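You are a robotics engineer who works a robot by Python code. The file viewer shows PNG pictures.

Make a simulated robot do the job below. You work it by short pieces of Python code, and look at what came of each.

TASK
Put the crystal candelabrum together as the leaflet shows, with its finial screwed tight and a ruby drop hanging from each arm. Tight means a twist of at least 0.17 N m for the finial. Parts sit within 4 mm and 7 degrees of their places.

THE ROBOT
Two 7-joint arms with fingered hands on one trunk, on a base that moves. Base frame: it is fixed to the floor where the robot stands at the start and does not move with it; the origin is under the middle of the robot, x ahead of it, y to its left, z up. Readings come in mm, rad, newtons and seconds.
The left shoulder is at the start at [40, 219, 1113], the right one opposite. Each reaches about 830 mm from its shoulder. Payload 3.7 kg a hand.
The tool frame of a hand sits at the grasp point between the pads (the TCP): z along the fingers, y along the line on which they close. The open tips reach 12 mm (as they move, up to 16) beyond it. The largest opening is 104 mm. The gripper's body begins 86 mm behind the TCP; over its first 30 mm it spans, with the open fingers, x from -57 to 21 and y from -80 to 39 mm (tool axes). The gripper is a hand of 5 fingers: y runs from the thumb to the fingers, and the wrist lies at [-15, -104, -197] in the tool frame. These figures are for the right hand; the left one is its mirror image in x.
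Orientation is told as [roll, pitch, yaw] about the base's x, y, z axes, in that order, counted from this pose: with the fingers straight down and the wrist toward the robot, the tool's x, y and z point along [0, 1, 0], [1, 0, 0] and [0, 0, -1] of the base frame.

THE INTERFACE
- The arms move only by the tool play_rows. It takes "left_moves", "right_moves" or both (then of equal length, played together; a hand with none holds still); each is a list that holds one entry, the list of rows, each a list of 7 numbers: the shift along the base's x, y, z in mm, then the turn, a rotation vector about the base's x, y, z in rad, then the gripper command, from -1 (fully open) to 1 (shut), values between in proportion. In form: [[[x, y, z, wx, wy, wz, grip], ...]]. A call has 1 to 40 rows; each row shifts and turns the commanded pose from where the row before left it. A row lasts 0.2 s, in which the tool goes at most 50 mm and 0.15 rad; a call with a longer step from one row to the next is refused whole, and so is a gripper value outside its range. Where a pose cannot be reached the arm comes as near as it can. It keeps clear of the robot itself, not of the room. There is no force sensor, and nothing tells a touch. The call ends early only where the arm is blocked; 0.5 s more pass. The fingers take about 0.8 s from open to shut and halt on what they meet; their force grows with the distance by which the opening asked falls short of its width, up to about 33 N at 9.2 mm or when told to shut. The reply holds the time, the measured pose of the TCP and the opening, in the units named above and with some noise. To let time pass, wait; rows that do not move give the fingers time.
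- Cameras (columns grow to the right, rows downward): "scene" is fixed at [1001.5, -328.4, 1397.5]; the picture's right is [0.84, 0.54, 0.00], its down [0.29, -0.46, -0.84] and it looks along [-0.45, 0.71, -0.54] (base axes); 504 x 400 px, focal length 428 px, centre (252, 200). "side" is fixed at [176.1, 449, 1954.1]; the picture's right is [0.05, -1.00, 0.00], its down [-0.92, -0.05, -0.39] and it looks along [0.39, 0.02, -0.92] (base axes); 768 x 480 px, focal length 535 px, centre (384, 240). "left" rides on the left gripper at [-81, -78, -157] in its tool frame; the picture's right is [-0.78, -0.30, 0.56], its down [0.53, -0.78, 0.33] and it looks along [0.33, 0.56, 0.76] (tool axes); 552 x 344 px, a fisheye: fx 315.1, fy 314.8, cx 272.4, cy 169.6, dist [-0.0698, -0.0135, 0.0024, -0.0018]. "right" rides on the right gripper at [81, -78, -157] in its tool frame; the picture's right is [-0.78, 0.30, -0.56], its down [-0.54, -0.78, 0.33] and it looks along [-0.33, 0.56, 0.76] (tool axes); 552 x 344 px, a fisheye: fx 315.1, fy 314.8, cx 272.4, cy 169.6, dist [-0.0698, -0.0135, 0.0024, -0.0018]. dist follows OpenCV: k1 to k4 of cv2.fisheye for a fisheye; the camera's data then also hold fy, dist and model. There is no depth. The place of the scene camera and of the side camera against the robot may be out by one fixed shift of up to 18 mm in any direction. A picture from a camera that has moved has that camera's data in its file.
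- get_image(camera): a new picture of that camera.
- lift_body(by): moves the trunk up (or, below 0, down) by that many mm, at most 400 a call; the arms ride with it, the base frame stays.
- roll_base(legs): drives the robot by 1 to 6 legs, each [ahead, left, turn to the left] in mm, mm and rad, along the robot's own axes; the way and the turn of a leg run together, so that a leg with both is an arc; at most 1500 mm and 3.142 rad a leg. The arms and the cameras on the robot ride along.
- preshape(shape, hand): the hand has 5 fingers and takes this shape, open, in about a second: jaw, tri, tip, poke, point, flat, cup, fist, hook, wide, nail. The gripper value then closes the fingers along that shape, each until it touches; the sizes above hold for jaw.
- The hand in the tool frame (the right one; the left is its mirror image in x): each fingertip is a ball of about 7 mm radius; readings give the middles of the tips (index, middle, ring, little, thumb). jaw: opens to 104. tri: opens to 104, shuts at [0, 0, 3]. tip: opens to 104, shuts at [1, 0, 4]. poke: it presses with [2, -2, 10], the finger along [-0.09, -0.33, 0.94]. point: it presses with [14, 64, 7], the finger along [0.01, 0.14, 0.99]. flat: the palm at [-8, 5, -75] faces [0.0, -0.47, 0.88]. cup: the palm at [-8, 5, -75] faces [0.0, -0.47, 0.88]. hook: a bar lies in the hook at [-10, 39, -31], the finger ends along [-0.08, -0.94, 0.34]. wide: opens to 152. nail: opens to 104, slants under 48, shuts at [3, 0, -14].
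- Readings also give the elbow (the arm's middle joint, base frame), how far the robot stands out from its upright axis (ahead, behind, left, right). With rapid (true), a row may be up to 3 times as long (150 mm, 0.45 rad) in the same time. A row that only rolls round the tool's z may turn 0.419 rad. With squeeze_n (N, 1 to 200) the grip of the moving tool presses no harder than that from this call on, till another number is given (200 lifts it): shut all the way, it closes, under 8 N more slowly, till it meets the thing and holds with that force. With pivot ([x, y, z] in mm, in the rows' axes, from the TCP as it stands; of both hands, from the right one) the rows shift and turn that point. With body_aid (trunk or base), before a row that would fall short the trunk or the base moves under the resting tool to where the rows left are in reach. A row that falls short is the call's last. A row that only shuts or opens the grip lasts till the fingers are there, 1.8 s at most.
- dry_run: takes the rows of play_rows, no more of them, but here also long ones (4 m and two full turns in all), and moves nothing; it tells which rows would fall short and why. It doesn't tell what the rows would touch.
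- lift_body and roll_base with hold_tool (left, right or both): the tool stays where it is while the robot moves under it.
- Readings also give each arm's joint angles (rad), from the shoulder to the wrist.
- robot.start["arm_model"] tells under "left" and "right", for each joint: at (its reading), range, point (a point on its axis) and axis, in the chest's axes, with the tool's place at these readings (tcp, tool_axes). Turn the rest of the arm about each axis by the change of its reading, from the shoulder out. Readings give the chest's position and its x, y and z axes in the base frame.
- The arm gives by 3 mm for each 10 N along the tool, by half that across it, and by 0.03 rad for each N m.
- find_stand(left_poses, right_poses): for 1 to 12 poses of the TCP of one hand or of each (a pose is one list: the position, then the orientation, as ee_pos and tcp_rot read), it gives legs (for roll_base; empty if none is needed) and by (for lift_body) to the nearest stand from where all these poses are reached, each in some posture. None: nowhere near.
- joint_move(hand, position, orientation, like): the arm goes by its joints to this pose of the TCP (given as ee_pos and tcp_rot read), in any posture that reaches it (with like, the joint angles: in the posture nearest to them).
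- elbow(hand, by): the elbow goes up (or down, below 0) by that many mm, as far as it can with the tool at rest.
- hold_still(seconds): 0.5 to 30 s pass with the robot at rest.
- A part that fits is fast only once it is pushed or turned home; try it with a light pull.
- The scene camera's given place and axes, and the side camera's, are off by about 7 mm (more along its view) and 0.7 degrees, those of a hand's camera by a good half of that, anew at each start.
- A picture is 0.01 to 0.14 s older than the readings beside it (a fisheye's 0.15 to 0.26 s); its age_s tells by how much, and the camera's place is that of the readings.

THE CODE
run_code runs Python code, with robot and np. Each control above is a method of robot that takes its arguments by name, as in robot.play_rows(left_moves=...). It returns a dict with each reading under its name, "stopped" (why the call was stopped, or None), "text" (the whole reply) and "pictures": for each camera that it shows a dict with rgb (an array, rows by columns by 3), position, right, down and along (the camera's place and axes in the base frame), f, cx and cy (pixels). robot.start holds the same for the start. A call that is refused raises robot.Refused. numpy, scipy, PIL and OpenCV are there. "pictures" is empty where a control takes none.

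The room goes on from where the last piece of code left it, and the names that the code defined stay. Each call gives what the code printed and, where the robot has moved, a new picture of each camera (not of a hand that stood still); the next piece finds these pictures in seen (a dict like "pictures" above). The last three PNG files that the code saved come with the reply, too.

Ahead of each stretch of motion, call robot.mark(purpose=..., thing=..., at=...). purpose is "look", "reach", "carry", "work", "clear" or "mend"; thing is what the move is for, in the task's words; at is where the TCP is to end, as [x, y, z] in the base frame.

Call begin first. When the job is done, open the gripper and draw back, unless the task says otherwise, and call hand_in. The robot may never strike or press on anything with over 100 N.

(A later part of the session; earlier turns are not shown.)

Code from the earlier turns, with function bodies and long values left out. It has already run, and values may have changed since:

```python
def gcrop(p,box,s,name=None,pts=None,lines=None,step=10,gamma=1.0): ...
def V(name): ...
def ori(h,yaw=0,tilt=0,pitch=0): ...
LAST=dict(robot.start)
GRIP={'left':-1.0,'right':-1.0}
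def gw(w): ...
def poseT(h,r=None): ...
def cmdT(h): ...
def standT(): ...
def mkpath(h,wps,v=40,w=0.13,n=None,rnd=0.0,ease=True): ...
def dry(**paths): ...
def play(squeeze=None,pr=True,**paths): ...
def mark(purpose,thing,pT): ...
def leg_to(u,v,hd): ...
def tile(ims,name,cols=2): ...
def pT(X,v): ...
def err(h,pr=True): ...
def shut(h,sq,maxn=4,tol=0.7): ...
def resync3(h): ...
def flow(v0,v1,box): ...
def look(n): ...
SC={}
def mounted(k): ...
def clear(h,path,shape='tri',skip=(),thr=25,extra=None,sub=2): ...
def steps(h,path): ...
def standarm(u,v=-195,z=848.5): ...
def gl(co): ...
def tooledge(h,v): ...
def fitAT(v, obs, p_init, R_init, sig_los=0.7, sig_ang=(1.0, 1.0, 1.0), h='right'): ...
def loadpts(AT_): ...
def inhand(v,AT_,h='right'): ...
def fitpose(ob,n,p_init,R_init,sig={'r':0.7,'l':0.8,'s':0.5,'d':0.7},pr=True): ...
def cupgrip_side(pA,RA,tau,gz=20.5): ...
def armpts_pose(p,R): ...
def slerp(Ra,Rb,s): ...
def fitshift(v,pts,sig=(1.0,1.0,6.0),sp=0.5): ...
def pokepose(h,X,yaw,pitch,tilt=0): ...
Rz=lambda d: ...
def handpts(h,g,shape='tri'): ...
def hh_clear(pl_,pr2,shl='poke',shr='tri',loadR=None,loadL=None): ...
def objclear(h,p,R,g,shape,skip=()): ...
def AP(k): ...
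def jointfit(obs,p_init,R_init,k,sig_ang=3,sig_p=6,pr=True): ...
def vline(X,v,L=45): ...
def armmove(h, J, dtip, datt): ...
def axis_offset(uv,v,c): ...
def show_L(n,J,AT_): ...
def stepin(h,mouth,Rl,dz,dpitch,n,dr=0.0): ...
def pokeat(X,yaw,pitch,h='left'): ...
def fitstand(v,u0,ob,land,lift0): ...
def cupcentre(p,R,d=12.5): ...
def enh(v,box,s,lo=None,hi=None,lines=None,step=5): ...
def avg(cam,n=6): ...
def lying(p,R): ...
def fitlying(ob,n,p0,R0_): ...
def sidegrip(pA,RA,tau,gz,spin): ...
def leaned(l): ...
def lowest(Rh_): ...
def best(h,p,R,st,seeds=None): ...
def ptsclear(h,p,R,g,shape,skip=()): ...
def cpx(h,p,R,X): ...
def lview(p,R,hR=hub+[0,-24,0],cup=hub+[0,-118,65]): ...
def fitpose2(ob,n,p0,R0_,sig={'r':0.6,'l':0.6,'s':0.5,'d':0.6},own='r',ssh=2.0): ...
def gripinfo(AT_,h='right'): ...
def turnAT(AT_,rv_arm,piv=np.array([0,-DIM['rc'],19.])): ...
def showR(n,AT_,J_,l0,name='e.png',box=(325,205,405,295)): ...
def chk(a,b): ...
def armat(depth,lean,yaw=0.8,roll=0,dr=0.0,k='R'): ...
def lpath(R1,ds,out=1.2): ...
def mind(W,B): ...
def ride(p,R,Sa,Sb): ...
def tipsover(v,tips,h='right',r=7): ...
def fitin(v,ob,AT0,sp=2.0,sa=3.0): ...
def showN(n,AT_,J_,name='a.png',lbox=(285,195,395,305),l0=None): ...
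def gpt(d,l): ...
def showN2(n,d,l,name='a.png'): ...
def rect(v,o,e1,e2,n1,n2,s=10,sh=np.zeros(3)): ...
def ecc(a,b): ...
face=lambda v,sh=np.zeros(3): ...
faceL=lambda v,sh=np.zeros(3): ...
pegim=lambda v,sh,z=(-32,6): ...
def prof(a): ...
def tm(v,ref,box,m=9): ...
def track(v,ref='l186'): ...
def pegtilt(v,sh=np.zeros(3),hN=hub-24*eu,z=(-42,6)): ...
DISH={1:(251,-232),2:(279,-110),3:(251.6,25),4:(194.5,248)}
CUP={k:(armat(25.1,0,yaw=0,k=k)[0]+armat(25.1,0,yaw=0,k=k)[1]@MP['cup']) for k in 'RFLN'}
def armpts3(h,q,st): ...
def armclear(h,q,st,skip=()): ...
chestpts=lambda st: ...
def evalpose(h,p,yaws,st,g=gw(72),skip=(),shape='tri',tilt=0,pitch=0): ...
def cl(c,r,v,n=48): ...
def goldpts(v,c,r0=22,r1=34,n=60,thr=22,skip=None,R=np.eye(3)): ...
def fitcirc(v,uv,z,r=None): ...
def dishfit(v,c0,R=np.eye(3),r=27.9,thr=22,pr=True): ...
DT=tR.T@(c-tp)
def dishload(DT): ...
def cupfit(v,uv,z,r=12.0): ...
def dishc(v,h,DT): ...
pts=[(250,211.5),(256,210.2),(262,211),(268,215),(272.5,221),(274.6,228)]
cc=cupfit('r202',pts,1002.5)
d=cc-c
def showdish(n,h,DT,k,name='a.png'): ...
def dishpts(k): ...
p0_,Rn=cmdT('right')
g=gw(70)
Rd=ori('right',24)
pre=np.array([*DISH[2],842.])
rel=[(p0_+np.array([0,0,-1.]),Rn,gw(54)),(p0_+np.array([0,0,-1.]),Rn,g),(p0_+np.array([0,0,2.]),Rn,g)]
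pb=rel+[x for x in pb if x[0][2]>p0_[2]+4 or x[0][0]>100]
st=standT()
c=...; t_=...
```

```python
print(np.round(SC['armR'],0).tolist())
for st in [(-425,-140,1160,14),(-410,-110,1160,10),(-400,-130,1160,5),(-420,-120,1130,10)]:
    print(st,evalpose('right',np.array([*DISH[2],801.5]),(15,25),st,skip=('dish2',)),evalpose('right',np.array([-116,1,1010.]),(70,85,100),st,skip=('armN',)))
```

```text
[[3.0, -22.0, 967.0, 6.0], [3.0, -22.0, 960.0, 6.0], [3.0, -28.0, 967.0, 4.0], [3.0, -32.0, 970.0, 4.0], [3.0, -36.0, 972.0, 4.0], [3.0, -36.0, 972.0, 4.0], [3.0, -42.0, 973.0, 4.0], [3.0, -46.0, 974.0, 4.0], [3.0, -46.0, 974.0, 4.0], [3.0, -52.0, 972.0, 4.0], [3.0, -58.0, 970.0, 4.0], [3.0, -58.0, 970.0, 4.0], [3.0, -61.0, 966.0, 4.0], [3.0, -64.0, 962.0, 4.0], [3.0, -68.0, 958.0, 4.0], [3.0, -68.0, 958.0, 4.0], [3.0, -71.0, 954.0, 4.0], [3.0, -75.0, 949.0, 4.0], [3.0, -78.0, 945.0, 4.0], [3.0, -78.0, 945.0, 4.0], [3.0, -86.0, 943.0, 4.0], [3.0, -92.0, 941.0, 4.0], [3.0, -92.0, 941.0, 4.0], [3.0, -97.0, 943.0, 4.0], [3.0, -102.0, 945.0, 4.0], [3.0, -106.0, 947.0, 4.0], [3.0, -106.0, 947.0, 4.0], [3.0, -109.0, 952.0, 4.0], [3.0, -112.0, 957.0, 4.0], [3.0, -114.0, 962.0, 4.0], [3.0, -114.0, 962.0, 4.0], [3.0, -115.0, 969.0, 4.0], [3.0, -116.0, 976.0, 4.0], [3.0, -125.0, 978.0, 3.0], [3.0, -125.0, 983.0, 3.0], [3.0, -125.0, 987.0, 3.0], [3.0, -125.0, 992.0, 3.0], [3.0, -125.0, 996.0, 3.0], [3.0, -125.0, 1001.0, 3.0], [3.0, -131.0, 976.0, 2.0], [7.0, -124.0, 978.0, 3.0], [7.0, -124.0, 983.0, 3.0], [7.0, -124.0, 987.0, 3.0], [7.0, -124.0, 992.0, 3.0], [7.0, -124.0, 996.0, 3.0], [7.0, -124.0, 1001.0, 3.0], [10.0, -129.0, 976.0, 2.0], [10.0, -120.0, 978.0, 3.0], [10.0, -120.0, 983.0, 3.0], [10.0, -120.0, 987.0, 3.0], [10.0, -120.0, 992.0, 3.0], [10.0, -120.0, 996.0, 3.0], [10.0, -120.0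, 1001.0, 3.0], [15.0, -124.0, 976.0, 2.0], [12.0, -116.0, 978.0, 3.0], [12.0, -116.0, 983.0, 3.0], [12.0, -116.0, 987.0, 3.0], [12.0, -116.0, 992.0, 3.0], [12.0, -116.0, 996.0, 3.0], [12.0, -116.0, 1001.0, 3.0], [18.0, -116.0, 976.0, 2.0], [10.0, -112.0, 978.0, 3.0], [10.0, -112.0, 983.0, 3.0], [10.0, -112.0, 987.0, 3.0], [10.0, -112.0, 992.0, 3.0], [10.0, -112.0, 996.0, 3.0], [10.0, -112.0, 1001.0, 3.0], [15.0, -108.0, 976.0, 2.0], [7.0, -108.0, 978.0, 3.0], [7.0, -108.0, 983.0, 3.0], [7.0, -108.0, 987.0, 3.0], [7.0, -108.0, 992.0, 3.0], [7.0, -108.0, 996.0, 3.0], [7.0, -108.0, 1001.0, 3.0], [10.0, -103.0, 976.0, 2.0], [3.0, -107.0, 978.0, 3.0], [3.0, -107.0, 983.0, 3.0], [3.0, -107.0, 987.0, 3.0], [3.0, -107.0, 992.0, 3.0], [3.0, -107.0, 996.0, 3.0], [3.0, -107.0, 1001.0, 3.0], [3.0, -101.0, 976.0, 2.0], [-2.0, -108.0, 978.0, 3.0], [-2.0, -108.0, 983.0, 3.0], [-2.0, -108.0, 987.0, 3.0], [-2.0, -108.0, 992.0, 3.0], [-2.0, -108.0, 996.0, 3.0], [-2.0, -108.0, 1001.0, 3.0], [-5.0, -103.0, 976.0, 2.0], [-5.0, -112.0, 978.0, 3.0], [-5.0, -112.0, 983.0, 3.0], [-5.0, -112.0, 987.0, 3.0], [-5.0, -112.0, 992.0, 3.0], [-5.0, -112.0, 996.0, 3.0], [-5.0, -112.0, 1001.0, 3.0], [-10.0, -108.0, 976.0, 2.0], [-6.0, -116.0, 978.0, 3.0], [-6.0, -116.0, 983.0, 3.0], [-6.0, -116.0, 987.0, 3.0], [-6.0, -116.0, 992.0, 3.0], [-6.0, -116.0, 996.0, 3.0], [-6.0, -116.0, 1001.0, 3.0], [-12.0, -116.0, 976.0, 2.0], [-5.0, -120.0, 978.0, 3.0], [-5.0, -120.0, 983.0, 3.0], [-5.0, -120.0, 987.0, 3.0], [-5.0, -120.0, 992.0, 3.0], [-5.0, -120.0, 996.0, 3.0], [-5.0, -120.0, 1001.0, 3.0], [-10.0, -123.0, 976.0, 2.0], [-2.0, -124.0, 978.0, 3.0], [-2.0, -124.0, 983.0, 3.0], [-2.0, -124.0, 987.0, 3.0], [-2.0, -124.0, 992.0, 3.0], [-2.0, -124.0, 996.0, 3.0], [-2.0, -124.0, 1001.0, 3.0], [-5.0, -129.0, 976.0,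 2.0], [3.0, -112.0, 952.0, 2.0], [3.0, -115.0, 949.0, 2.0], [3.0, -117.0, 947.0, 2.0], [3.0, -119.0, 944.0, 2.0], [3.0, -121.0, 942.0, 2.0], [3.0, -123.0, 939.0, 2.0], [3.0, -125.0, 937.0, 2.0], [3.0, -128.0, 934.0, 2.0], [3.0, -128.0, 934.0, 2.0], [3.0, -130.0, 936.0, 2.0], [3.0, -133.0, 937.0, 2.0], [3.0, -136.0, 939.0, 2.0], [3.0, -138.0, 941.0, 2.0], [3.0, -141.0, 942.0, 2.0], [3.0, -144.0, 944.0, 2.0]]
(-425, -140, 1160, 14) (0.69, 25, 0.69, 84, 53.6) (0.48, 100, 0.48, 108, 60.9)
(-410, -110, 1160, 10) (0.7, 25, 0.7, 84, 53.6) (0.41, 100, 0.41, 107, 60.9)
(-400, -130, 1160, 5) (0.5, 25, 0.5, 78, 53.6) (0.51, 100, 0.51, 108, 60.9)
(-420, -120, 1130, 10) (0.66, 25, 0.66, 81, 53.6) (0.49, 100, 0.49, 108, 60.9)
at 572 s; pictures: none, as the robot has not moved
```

```python
def release(h,w,wps,v=34,rnd=0.7,dz=-1.0,w0=None):
    p0_,Rn=cmdT(h); g=gw(w); w0=w0 or LAST[h+'_grip_width']+7
    rel=[(p0_+np.array([0,0,dz]),Rn,gw(w0)),(p0_+np.array([0,0,dz]),Rn,g)]
    g_=GRIP[h]; GRIP[h]=g; pb=mkpath(h,wps,v=v,rnd=rnd); GRIP[h]=g_
    return rel+pb
S0=standT(); SA2=(-420,-135,1160,12)
p0_,Rn=cmdT('right'); g=gw(70)
pr,Rr_=ride(np.array([150,-160,1040.]),ori('right',35),SA2,S0); print(np.round(pr))
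pb=release('right',70,[(p0_+[0,0,44],Rn,g),(pr,Rr_,g)],v=26,rnd=0.6)
clear('right',pb[1:],thr=30); t_=dry(right=pb).split('\n')[0]; print(t_,steps('right',pb))
print('left after',ride(*cmdT('left'),S0,SA2)[0])
if t_.startswith('every'):
    mark('clear','blue dish',pr); play(right=pb)
    pre=np.array([*DISH[2],842.]); mark('reach','second blue dish',pre)
    r=robot.roll_base(legs=[leg_to(SA2[0],SA2[1],SA2[3])]); LAST.update(r); print(r['stopped'],standT())
    resync3('left'); resync3('right'); look(205)
    Rd=ori('right',25); pb=mkpath('right',[(pre+[-25,-15,65],Rd,g),(pre,Rd,g)],v=36,rnd=0.8)
    clear('right',pb,thr=40); t_=dry(right=pb).split('\n')[0]; print(t_)
    print(fitcirc('r205',goldpts('r205',(*DISH[2],800)),800))
    gcrop(V('s205'),(240,140,320,210),10,'a.png',gamma=0.7)
```

```text
[ 109. -217. 1040.]
right 11 rows; close: {'armR': (18.3, 'index', 1), 'dishR': (5.4, 'index', 1)}
every row is in reach (23.6, 0.112)
left after [-125.13  295.86 1074.88]
t=575.1 right T [ 109.63 -216.49 1040.8 ] d [0.87 0.58 0.8 ] drot [0.17 0.19 0.2 ] w 70.7 q [ 1.47  0.72 -1.18  1.72  1.21 -1.35  0.55] elb [-160. -486. 1131.] chest 1160.2
None (np.float64(-416.9998829761125), np.float64(-137.05016453076067), np.float64(1158.7), np.float64(11.610932652268026))
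right 9 rows; close: {'dish2': (34.7, 'thumb', 9)}
every row is in reach
(array([ 282.51, -112.25,   28.29]), np.float64(0.12506949835123038), 47)
at 577 s; pictures: scene, right, left, side, a.png
```

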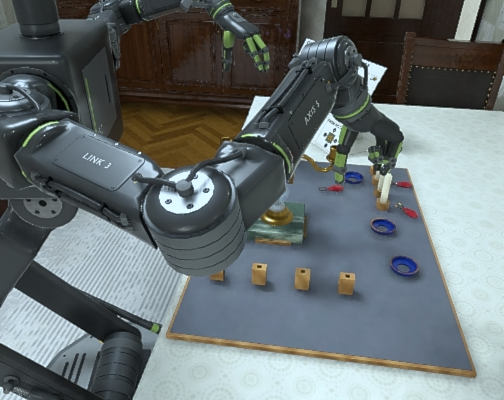

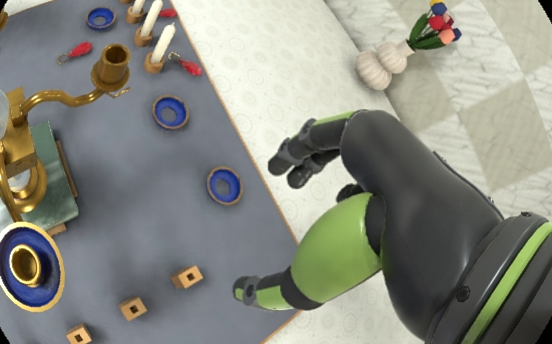

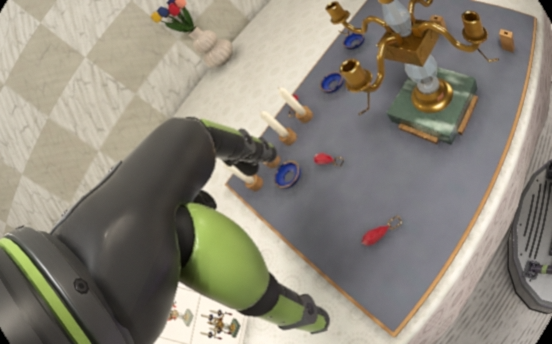

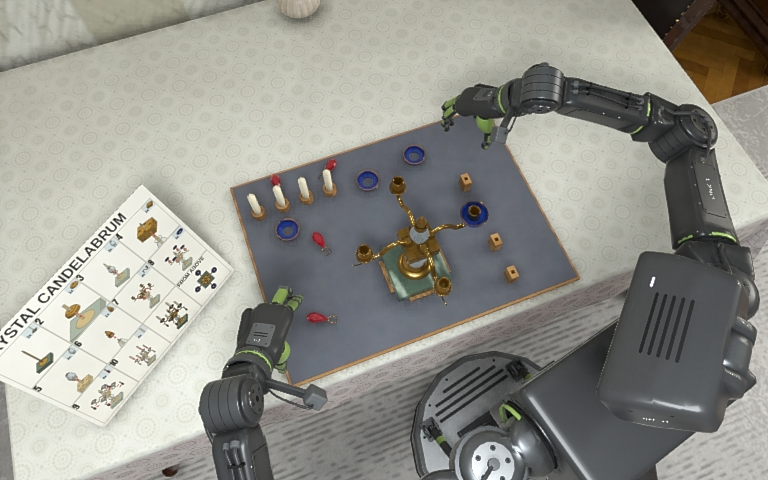

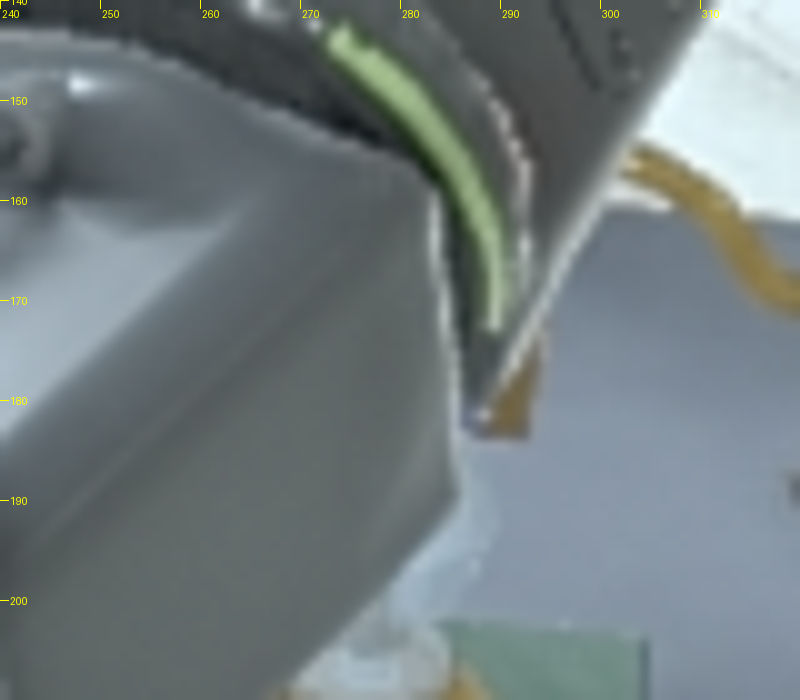

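```python
mark('reach','second blue dish',(283,-111,803))
play(right=pb+[pb[-1]]); look(206)
uv=goldpts('r206',(*DISH[2],800)); x,m,n_=fitcirc('r206',uv,800); print(np.round(x,2),m,n_)
print('tooledge',np.round(tooledge('right','r206')[0],2),'cmd',np.round(cmdT('right')[0],2),'pose',np.round(poseT('right')[0],2))
gcrop(V('r206'),(150,100,400,300),4,'a.png',lines=[cl(np.r_[x[:2],800],x[2],'r206')],gamma=0.8)
```

```text
t=579.1 right T [ 283.   -111.42  841.6 ] d [ 0.   -0.42 -0.4 ] drot [0.13 0.12 0.02] w 70.7 q [ 1.24  0.3  -1.29  0.89  0.97 -0.9   0.41] elb [ -28. -355. 1058.] chest 1161.8
[ 281.19 -113.83   28.02] 0.0607446697889813 60
tooledge [ 282.06 -112.22  840.33] cmd [ 283. -111.  842.] pose [ 283.   -111.42  841.6 ]
at 579 s; pictures: scene, right, side, a.png
```

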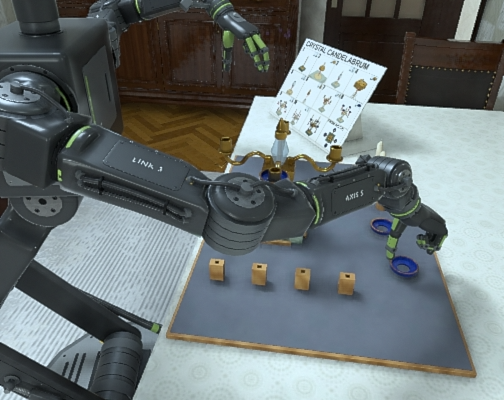

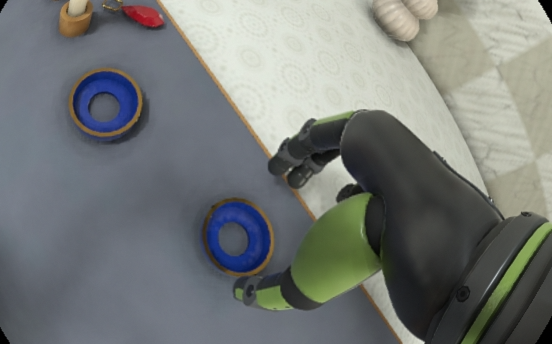

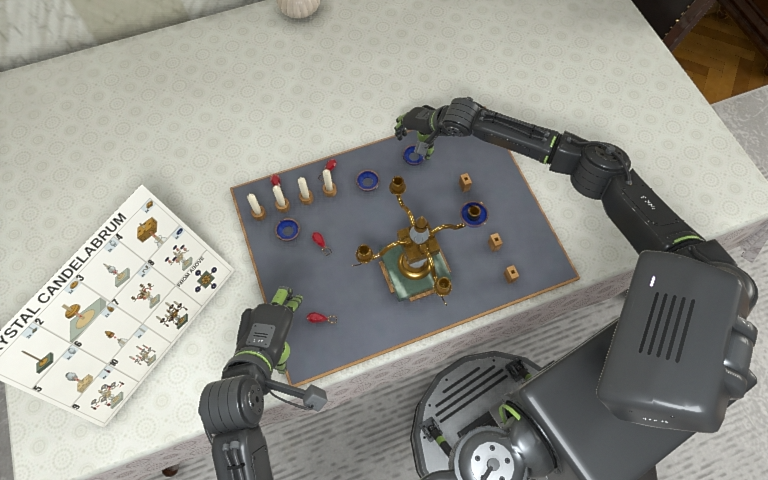

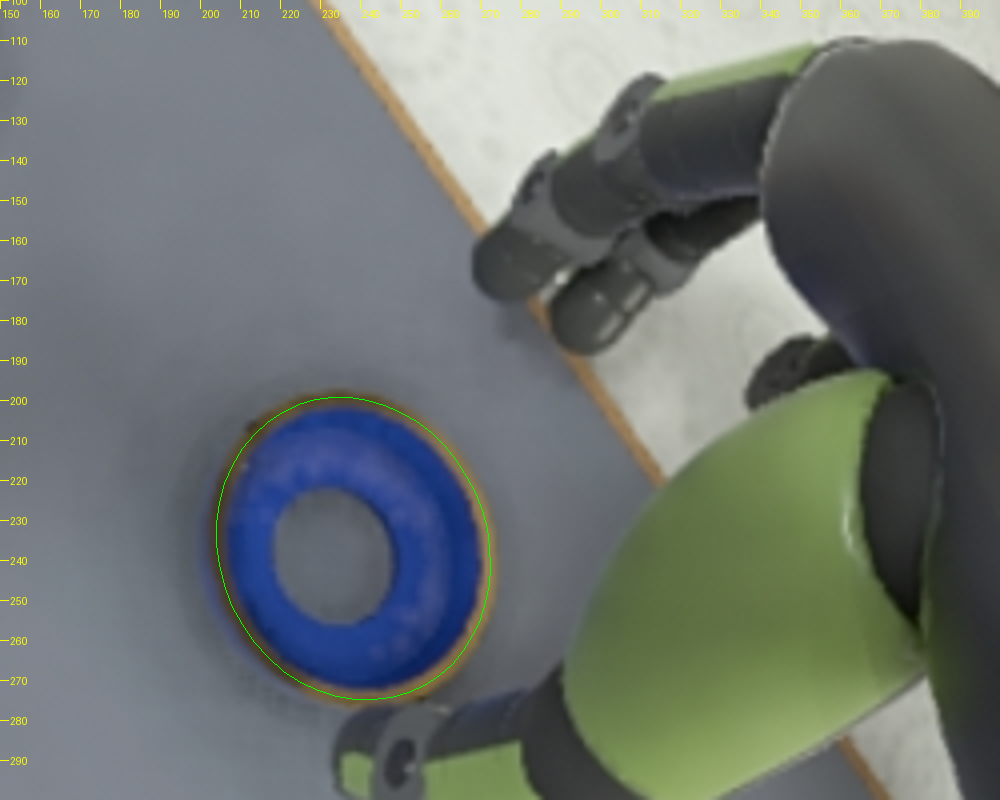

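```python
tg=np.r_[x[:2]+cmdT('right')[0][:2]-tooledge('right','r206')[0][:2],803.3]; print(tg)
pb=mkpath('right',[(tg,Rd,gw(70))],v=18); play(right=pb); shut('right',10)
mark('carry','second blue dish',np.r_[CUP['N'][:2],993])
pb=mkpath('right',[(tg+[0,0,27],Rd,1)],v=12); play(right=pb+[pb[-1]]); look(207)
c,tl=dishfit('r207',tg+[0,0,25]); tp,tR=tooledge('right','r207'); DT2=tR.T@(c-tp); print('DT',np.round(DT2,2),'prev',DT,LAST['right_fingertips'])
gcrop(V('r207'),(170,100,370,280),5,'a.png',lines=[cl(c,27.9,'r207')],gamma=0.8)
```

```text
[ 282.13 -112.6   803.3 ]
t=580.5 right T [ 282.03 -111.86  803.3 ] d [-0.1   0.74  0.  ] drot [0.03 0.08 0.02] w 70.7 q [ 1.18  0.27 -1.29  0.81  0.95 -0.82  0.39] elb [ -38. -346. 1041.] chest 1161.8
widths [49.1, 48.2, 48.2] [[8.7, 30.3, 4.1], [-9.2, 29.6, 3.8], [-25.5, -6.1, -64.2], [-37.5, -6.6, -69.3], [-0.2, -33.6, 3.2]]
t=582.7 right T [ 282.53 -111.98  803.1 ] d [ 0.4   0.63 -0.2 ] drot [ 0.08 -0.03  0.02] w 48.2 q [ 1.18  0.27 -1.29  0.81  0.95 -0.82  0.39] elb [ -38. -346. 1041.] chest 1161.8
t=584.3 right T [ 281.77 -113.39  830.5 ] d [-0.36 -0.79  0.2 ] drot [0.13 0.12 0.02] w 48.1 q [ 1.21  0.3  -1.27  0.87  0.95 -0.88  0.41] elb [ -36. -354. 1052.] chest 1161.8
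r207 dish [ 283.15 -113.98  827.95    0.73   -0.25] 40 0.05
DT [-0.2   0.81  1.82] prev [0.47 1.86 1.4 ] [[8.4, 31.5, 3.7], [-9.2, 29.6, 3.8], [-24.5, -3.8, -66.1], [-36.8, -5.1, -70.7], [1.3, -34.3, 2.9]]
at 584 s; pictures: scene, right, side, a.png
```

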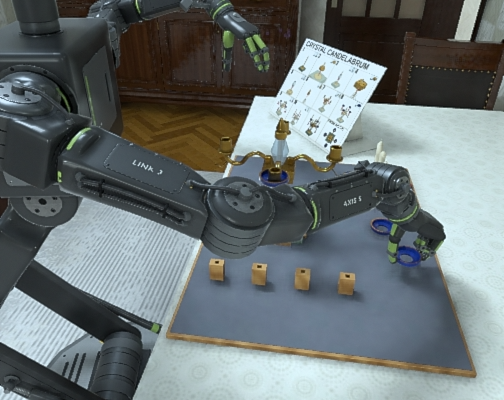

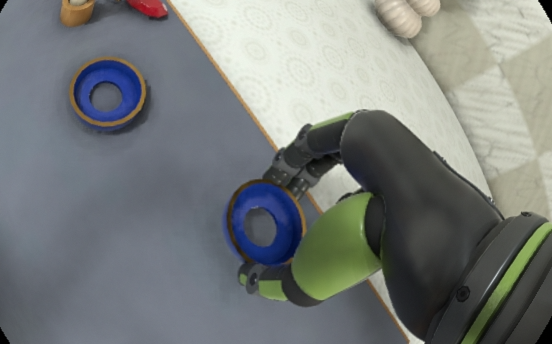

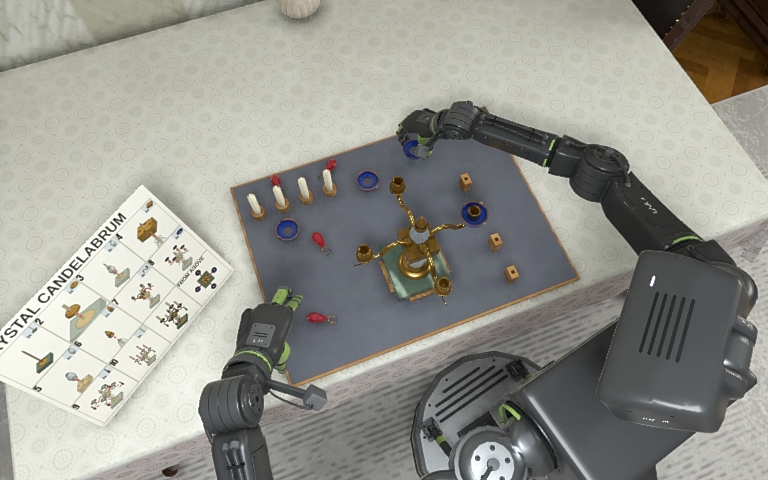

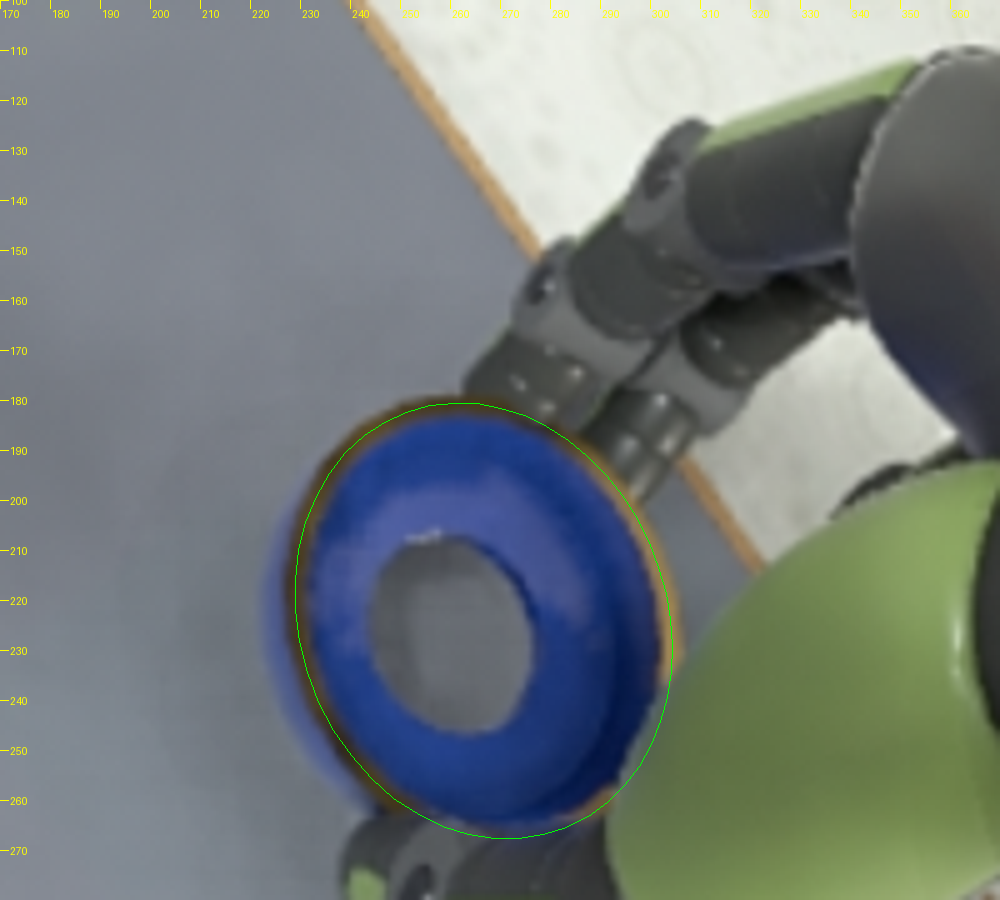

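```python
print(list(SC.keys()))
for k in list(SC.keys()):
    if k.startswith('dish2'): SC.pop(k)
st=standT(); print(st)
for y in (70,80,90,100):
    print(y, evalpose('right',np.r_[CUP['N'][:2],993],[y],st,skip=('armN',)))
```

```text
['finial', 'crystal', 'hub', 'column', 'marble', 'armF', 'candle0', 'candle1', 'candle2', 'candle3', 'leaflet', 'stand1', 'stand2', 'stand3', 'stand4', 'stops', 'armL', 'armR', 'armN', 'dish2', 'dish3', 'dish4', 'dishR']
(np.float64(-415.10690787054574), np.float64(-134.8373280592372), np.float64(1161.8), np.float64(11.725524211294191))
70 (0.31, 70, 0.31, 111, 47.3)
80 (0.35, 80, 0.35, 112, 48.8)
90 (0.4, 90, 0.4, 107, 52.4)
100 (0.46, 100, 0.46, 98, 55.1)
at 584 s; pictures: none, as the robot has not moved
```

```python
RN=ori('right',85); hv=np.r_[CUP['N'][:2],1023]-RN@DT2; print(hv)
p0,_=cmdT('right')
wps=[(p0+[-10,-15,60],None,1),((200,-170,1030),ori('right',40),1),((20,-150,1052),ori('right',62),1),(hv+[5,-20,22],ori('right',82),1),(hv,RN,1)]
pb=mkpath('right',wps,v=36,rnd=1.0); clear('right',pb,extra=dishload(DT2),thr=45); print(dry(right=pb))
hh_clear([ (*cmdT('left'),-1)]*len(pb),pb,'tri','tri')
```

```text
[-116.11    0.01 1024.82]
right 20 rows; close: {'mat': (32.1, 'load', 1), 'armR': (33.4, 'load', 13), 'armN': (9.6, 'load', 20)}
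every row is in reach
right fingertips at the last pose, as now bent (base frame): [[496.0, 386.0, 1021.0], [512.0, 391.0, 1021.0], [539.0, 364.0, 1091.0], [551.0, 367.0, 1096.0], [524.0, 327.0, 1022.0]]
at 584 s; pictures: scene, side
```

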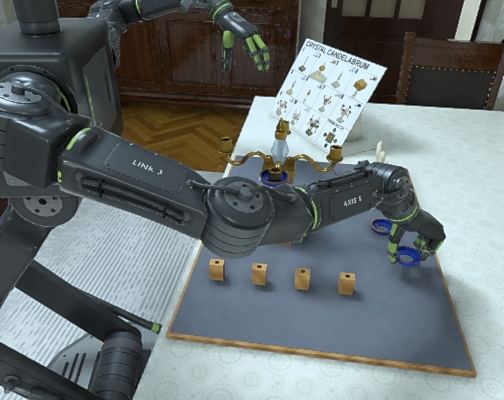

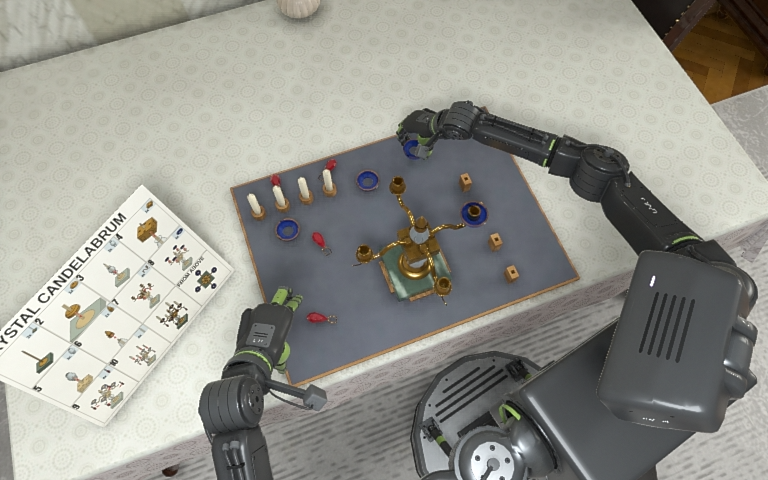

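```python
play(right=pb+[pb[-1]]); look(208); c=showdish(208,'right',DT2,'N')
```

```text
t=588.6 right T [-115.55   -1.1  1023.7 ] d [ 0.56 -1.11 -1.12] drot [-0.05  0.06  0.01] w 48.0 q [ 1.47  0.35 -1.24  2.13  1.35 -1.3   0.49] elb [ -20. -370. 1126.] chest 1159.3
dish-cup by readings [ 0.1 -1.4 20.2]
at 589 s; pictures: scene, right, side, a.png
```

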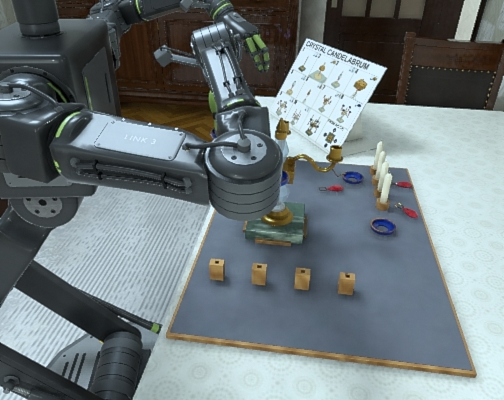

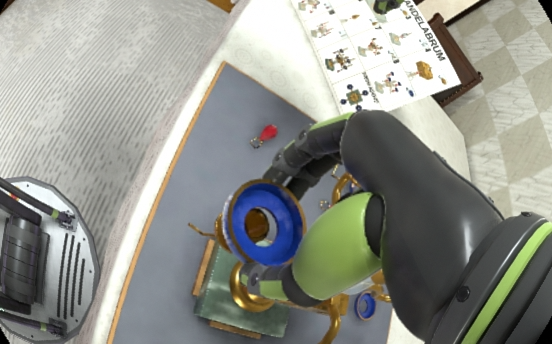

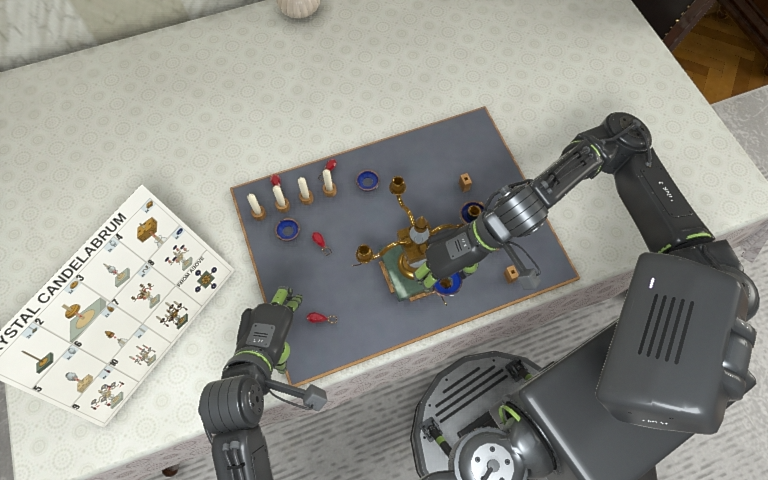

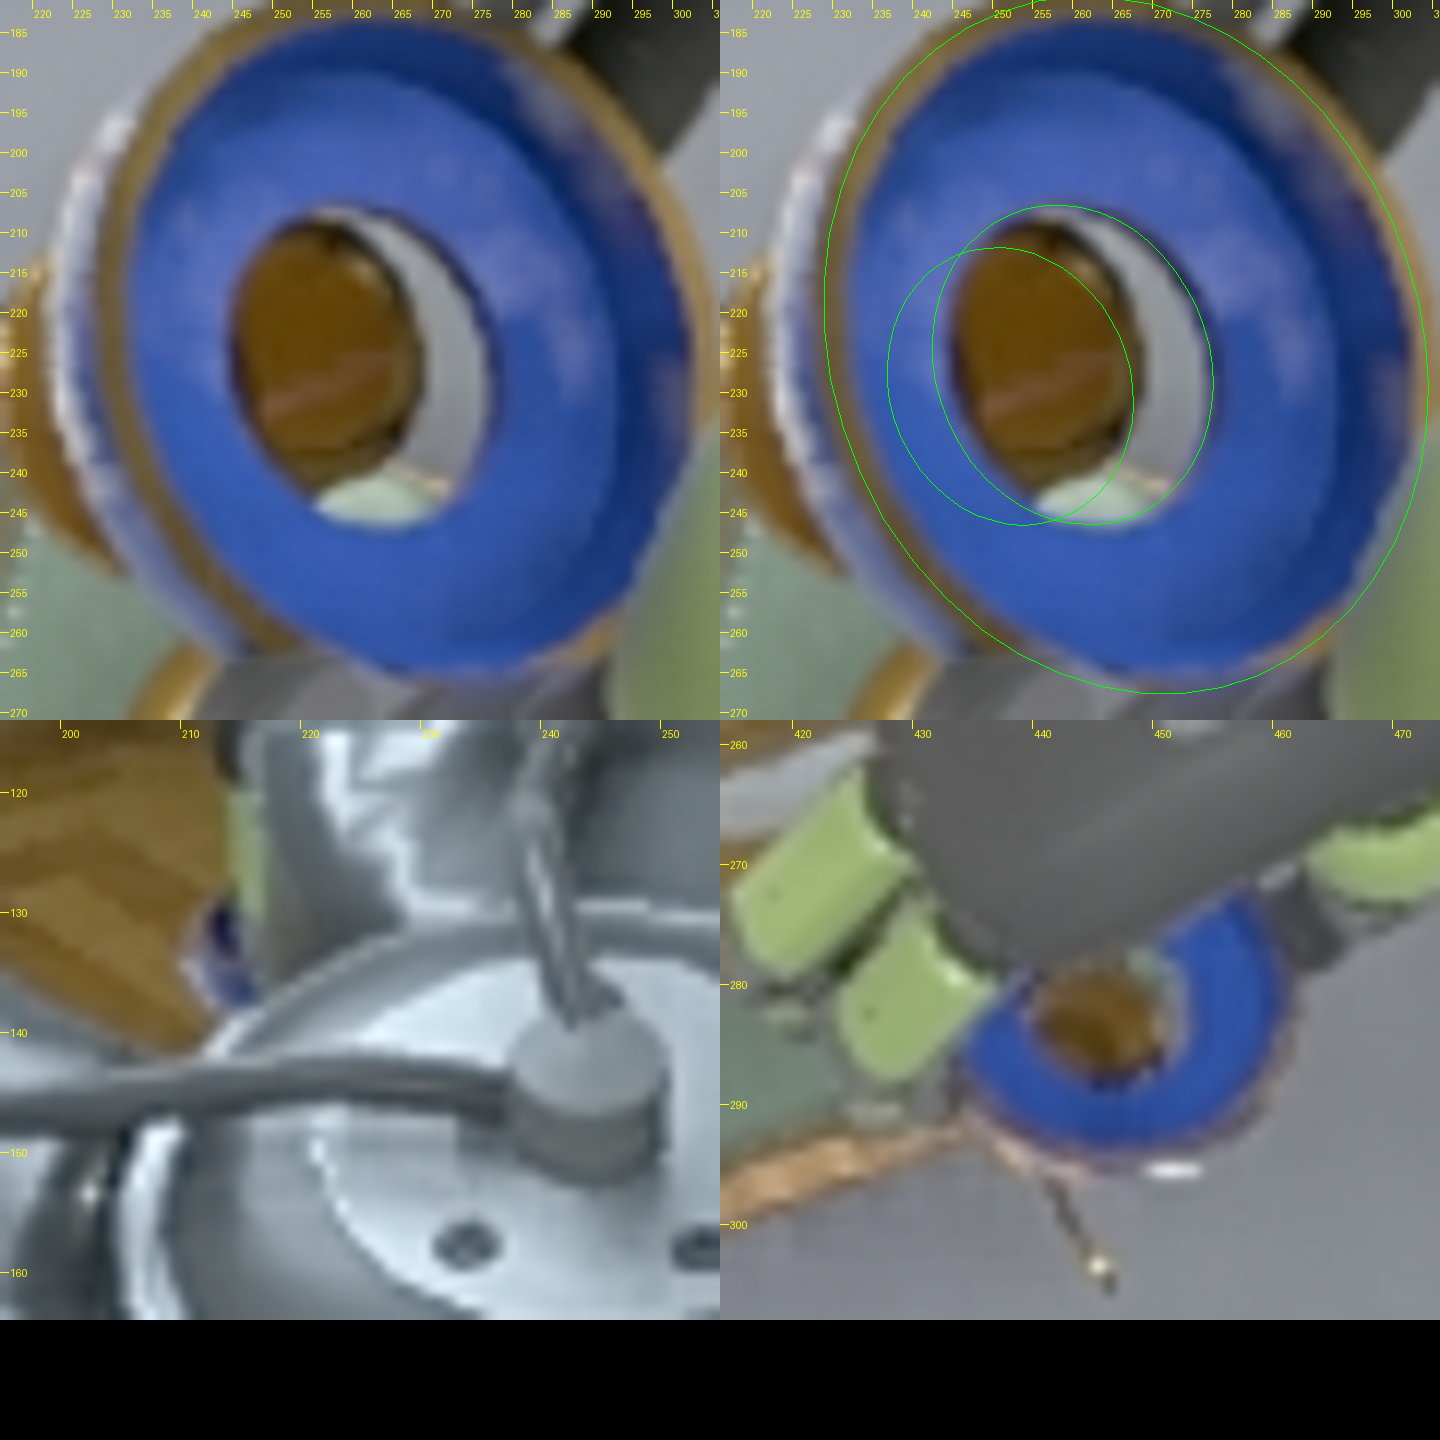

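```python
pts=[(255,207.8),(259.5,209.2),(263,211.9),(266,216),(268.3,221),(269.1,227),(268.3,232.5),(266,237),(263,239.8)]
cu=cupfit('r208',pts,1002.5); print(np.round(cu-c,2))
gcrop(V('r208'),(230,195,290,255),14,'a.png',lines=[cl(cu,12,'r208')],gamma=0.6,step=5)
```

```text
cup [-115.45    3.03] res 0.1
[  0.28   3.64 -20.78]
at 589 s; pictures: a.png
```

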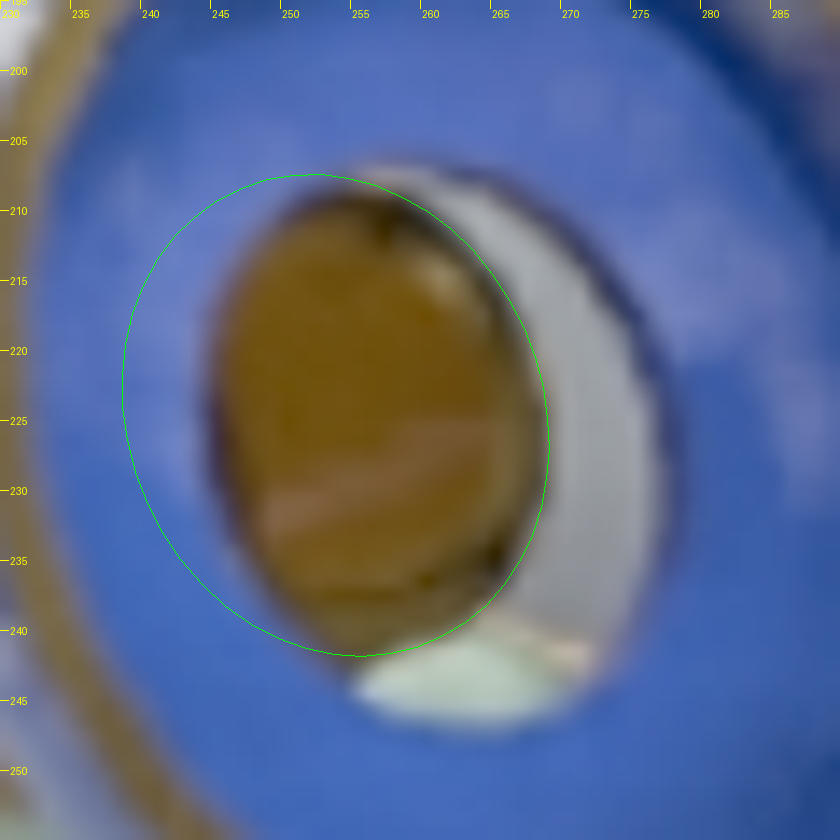

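```python
p0,_=cmdT('right'); pb=mkpath('right',[(p0+[0.6,2.2,-6.5],RN,1)],n=3); play(right=pb+[pb[-1]]); look(209); c=showdish(209,'right',DT2,'N')
```

```text
t=589.5 right T [-114.27    2.17 1019.2 ] d [ 1.24 -0.05  0.88] drot [ 0.01  0.06 -0.05] w 48.0 q [ 1.46  0.35 -1.25  2.13  1.33 -1.29  0.49] elb [ -18. -372. 1124.] chest 1159.3
dish-cup by readings [ 2.3  1.9 14. ]
at 590 s; pictures: scene, right, side, a.png
```

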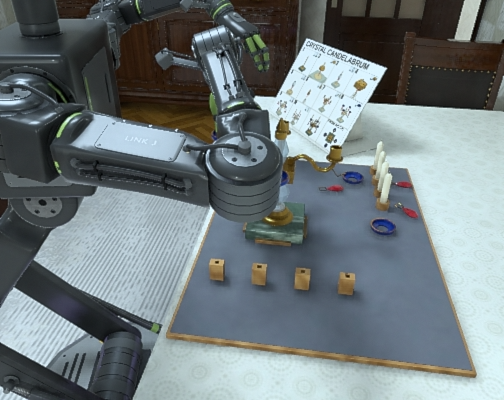

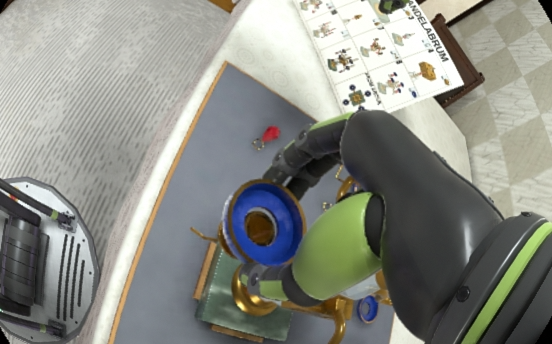

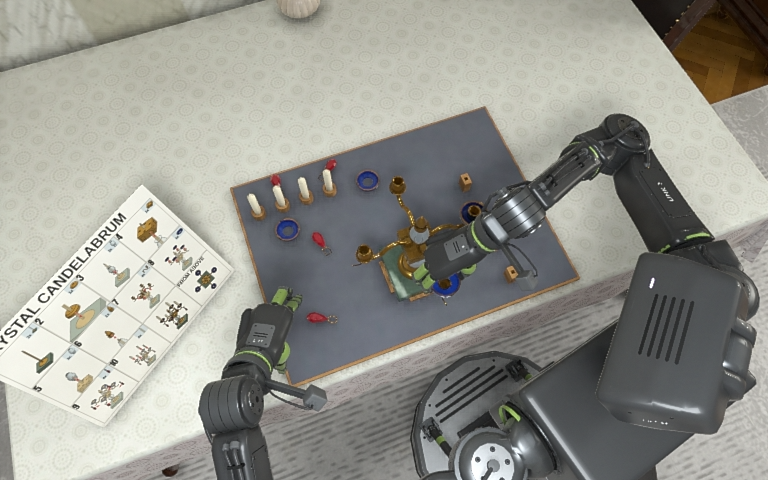

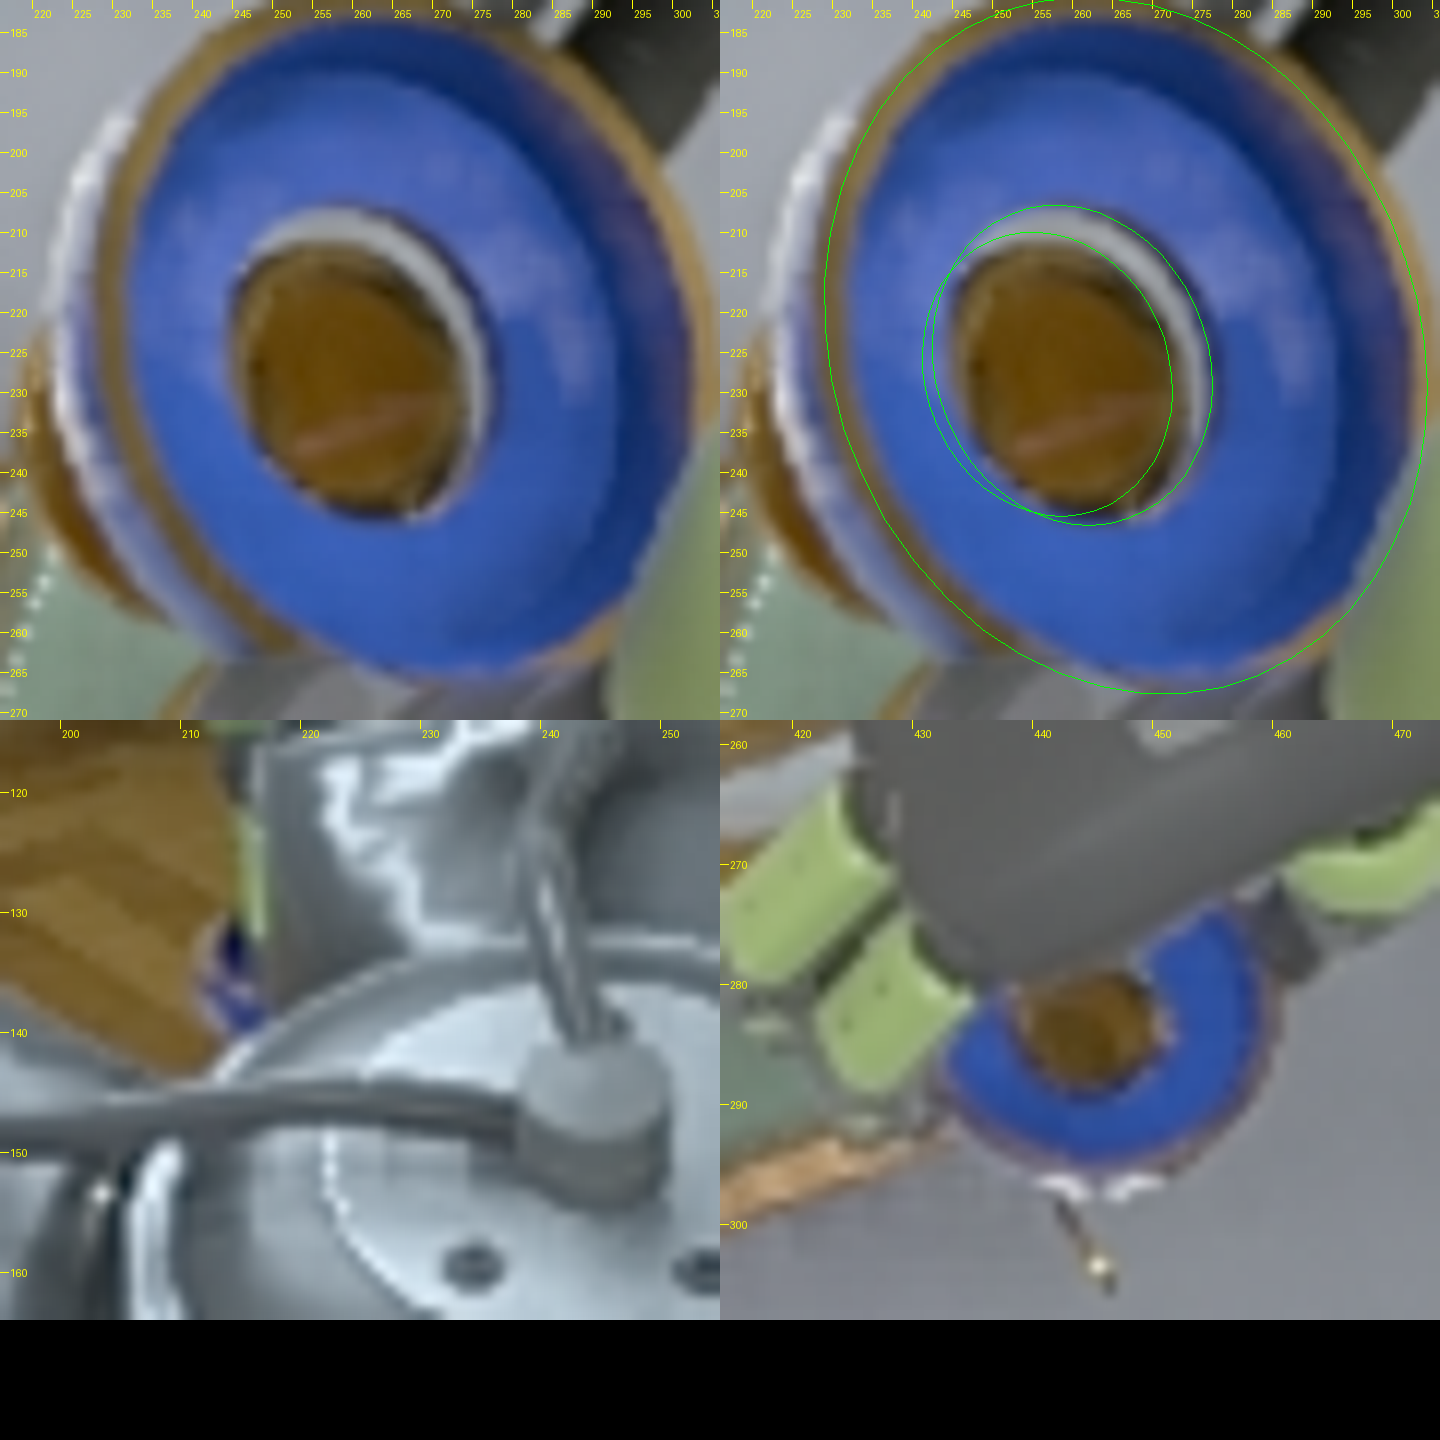

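```python
pts=[(248,212.8),(252,211.2),(257,211),(262,212.6),(267,216),(271,221.5),(273.4,227),(273.9,233),(272.8,239),(269.5,243.5)]
cu=cupfit('r209',pts,1002.5); print(np.round(cu-c,2))
p0,_=cmdT('right'); d_=(cu-c); tg=np.r_[p0[:2]+0.5*d_[:2],1010]; print(tg)
pb=mkpath('right',[(tg,RN,1)],n=3); play(right=pb+[pb[-1]]); look(210); c=showdish(210,'right',DT2,'N')
```

```text
cup [-112.41    2.23] res 0.27
[  1.17  -0.46 -14.57]
[-114.92    1.98 1010.  ]
t=590.6 right T [-114.43    3.01 1009.9 ] d [ 0.49  1.03 -0.1 ] drot [ 0.01  0.06 -0.05] w 47.9 q [ 1.44  0.36 -1.27  2.13  1.31 -1.28  0.48] elb [ -19. -374. 1119.] chest 1159.3
dish-cup by readings [1.3 2.  6.4]
at 591 s; pictures: scene, right, side, a.png
```

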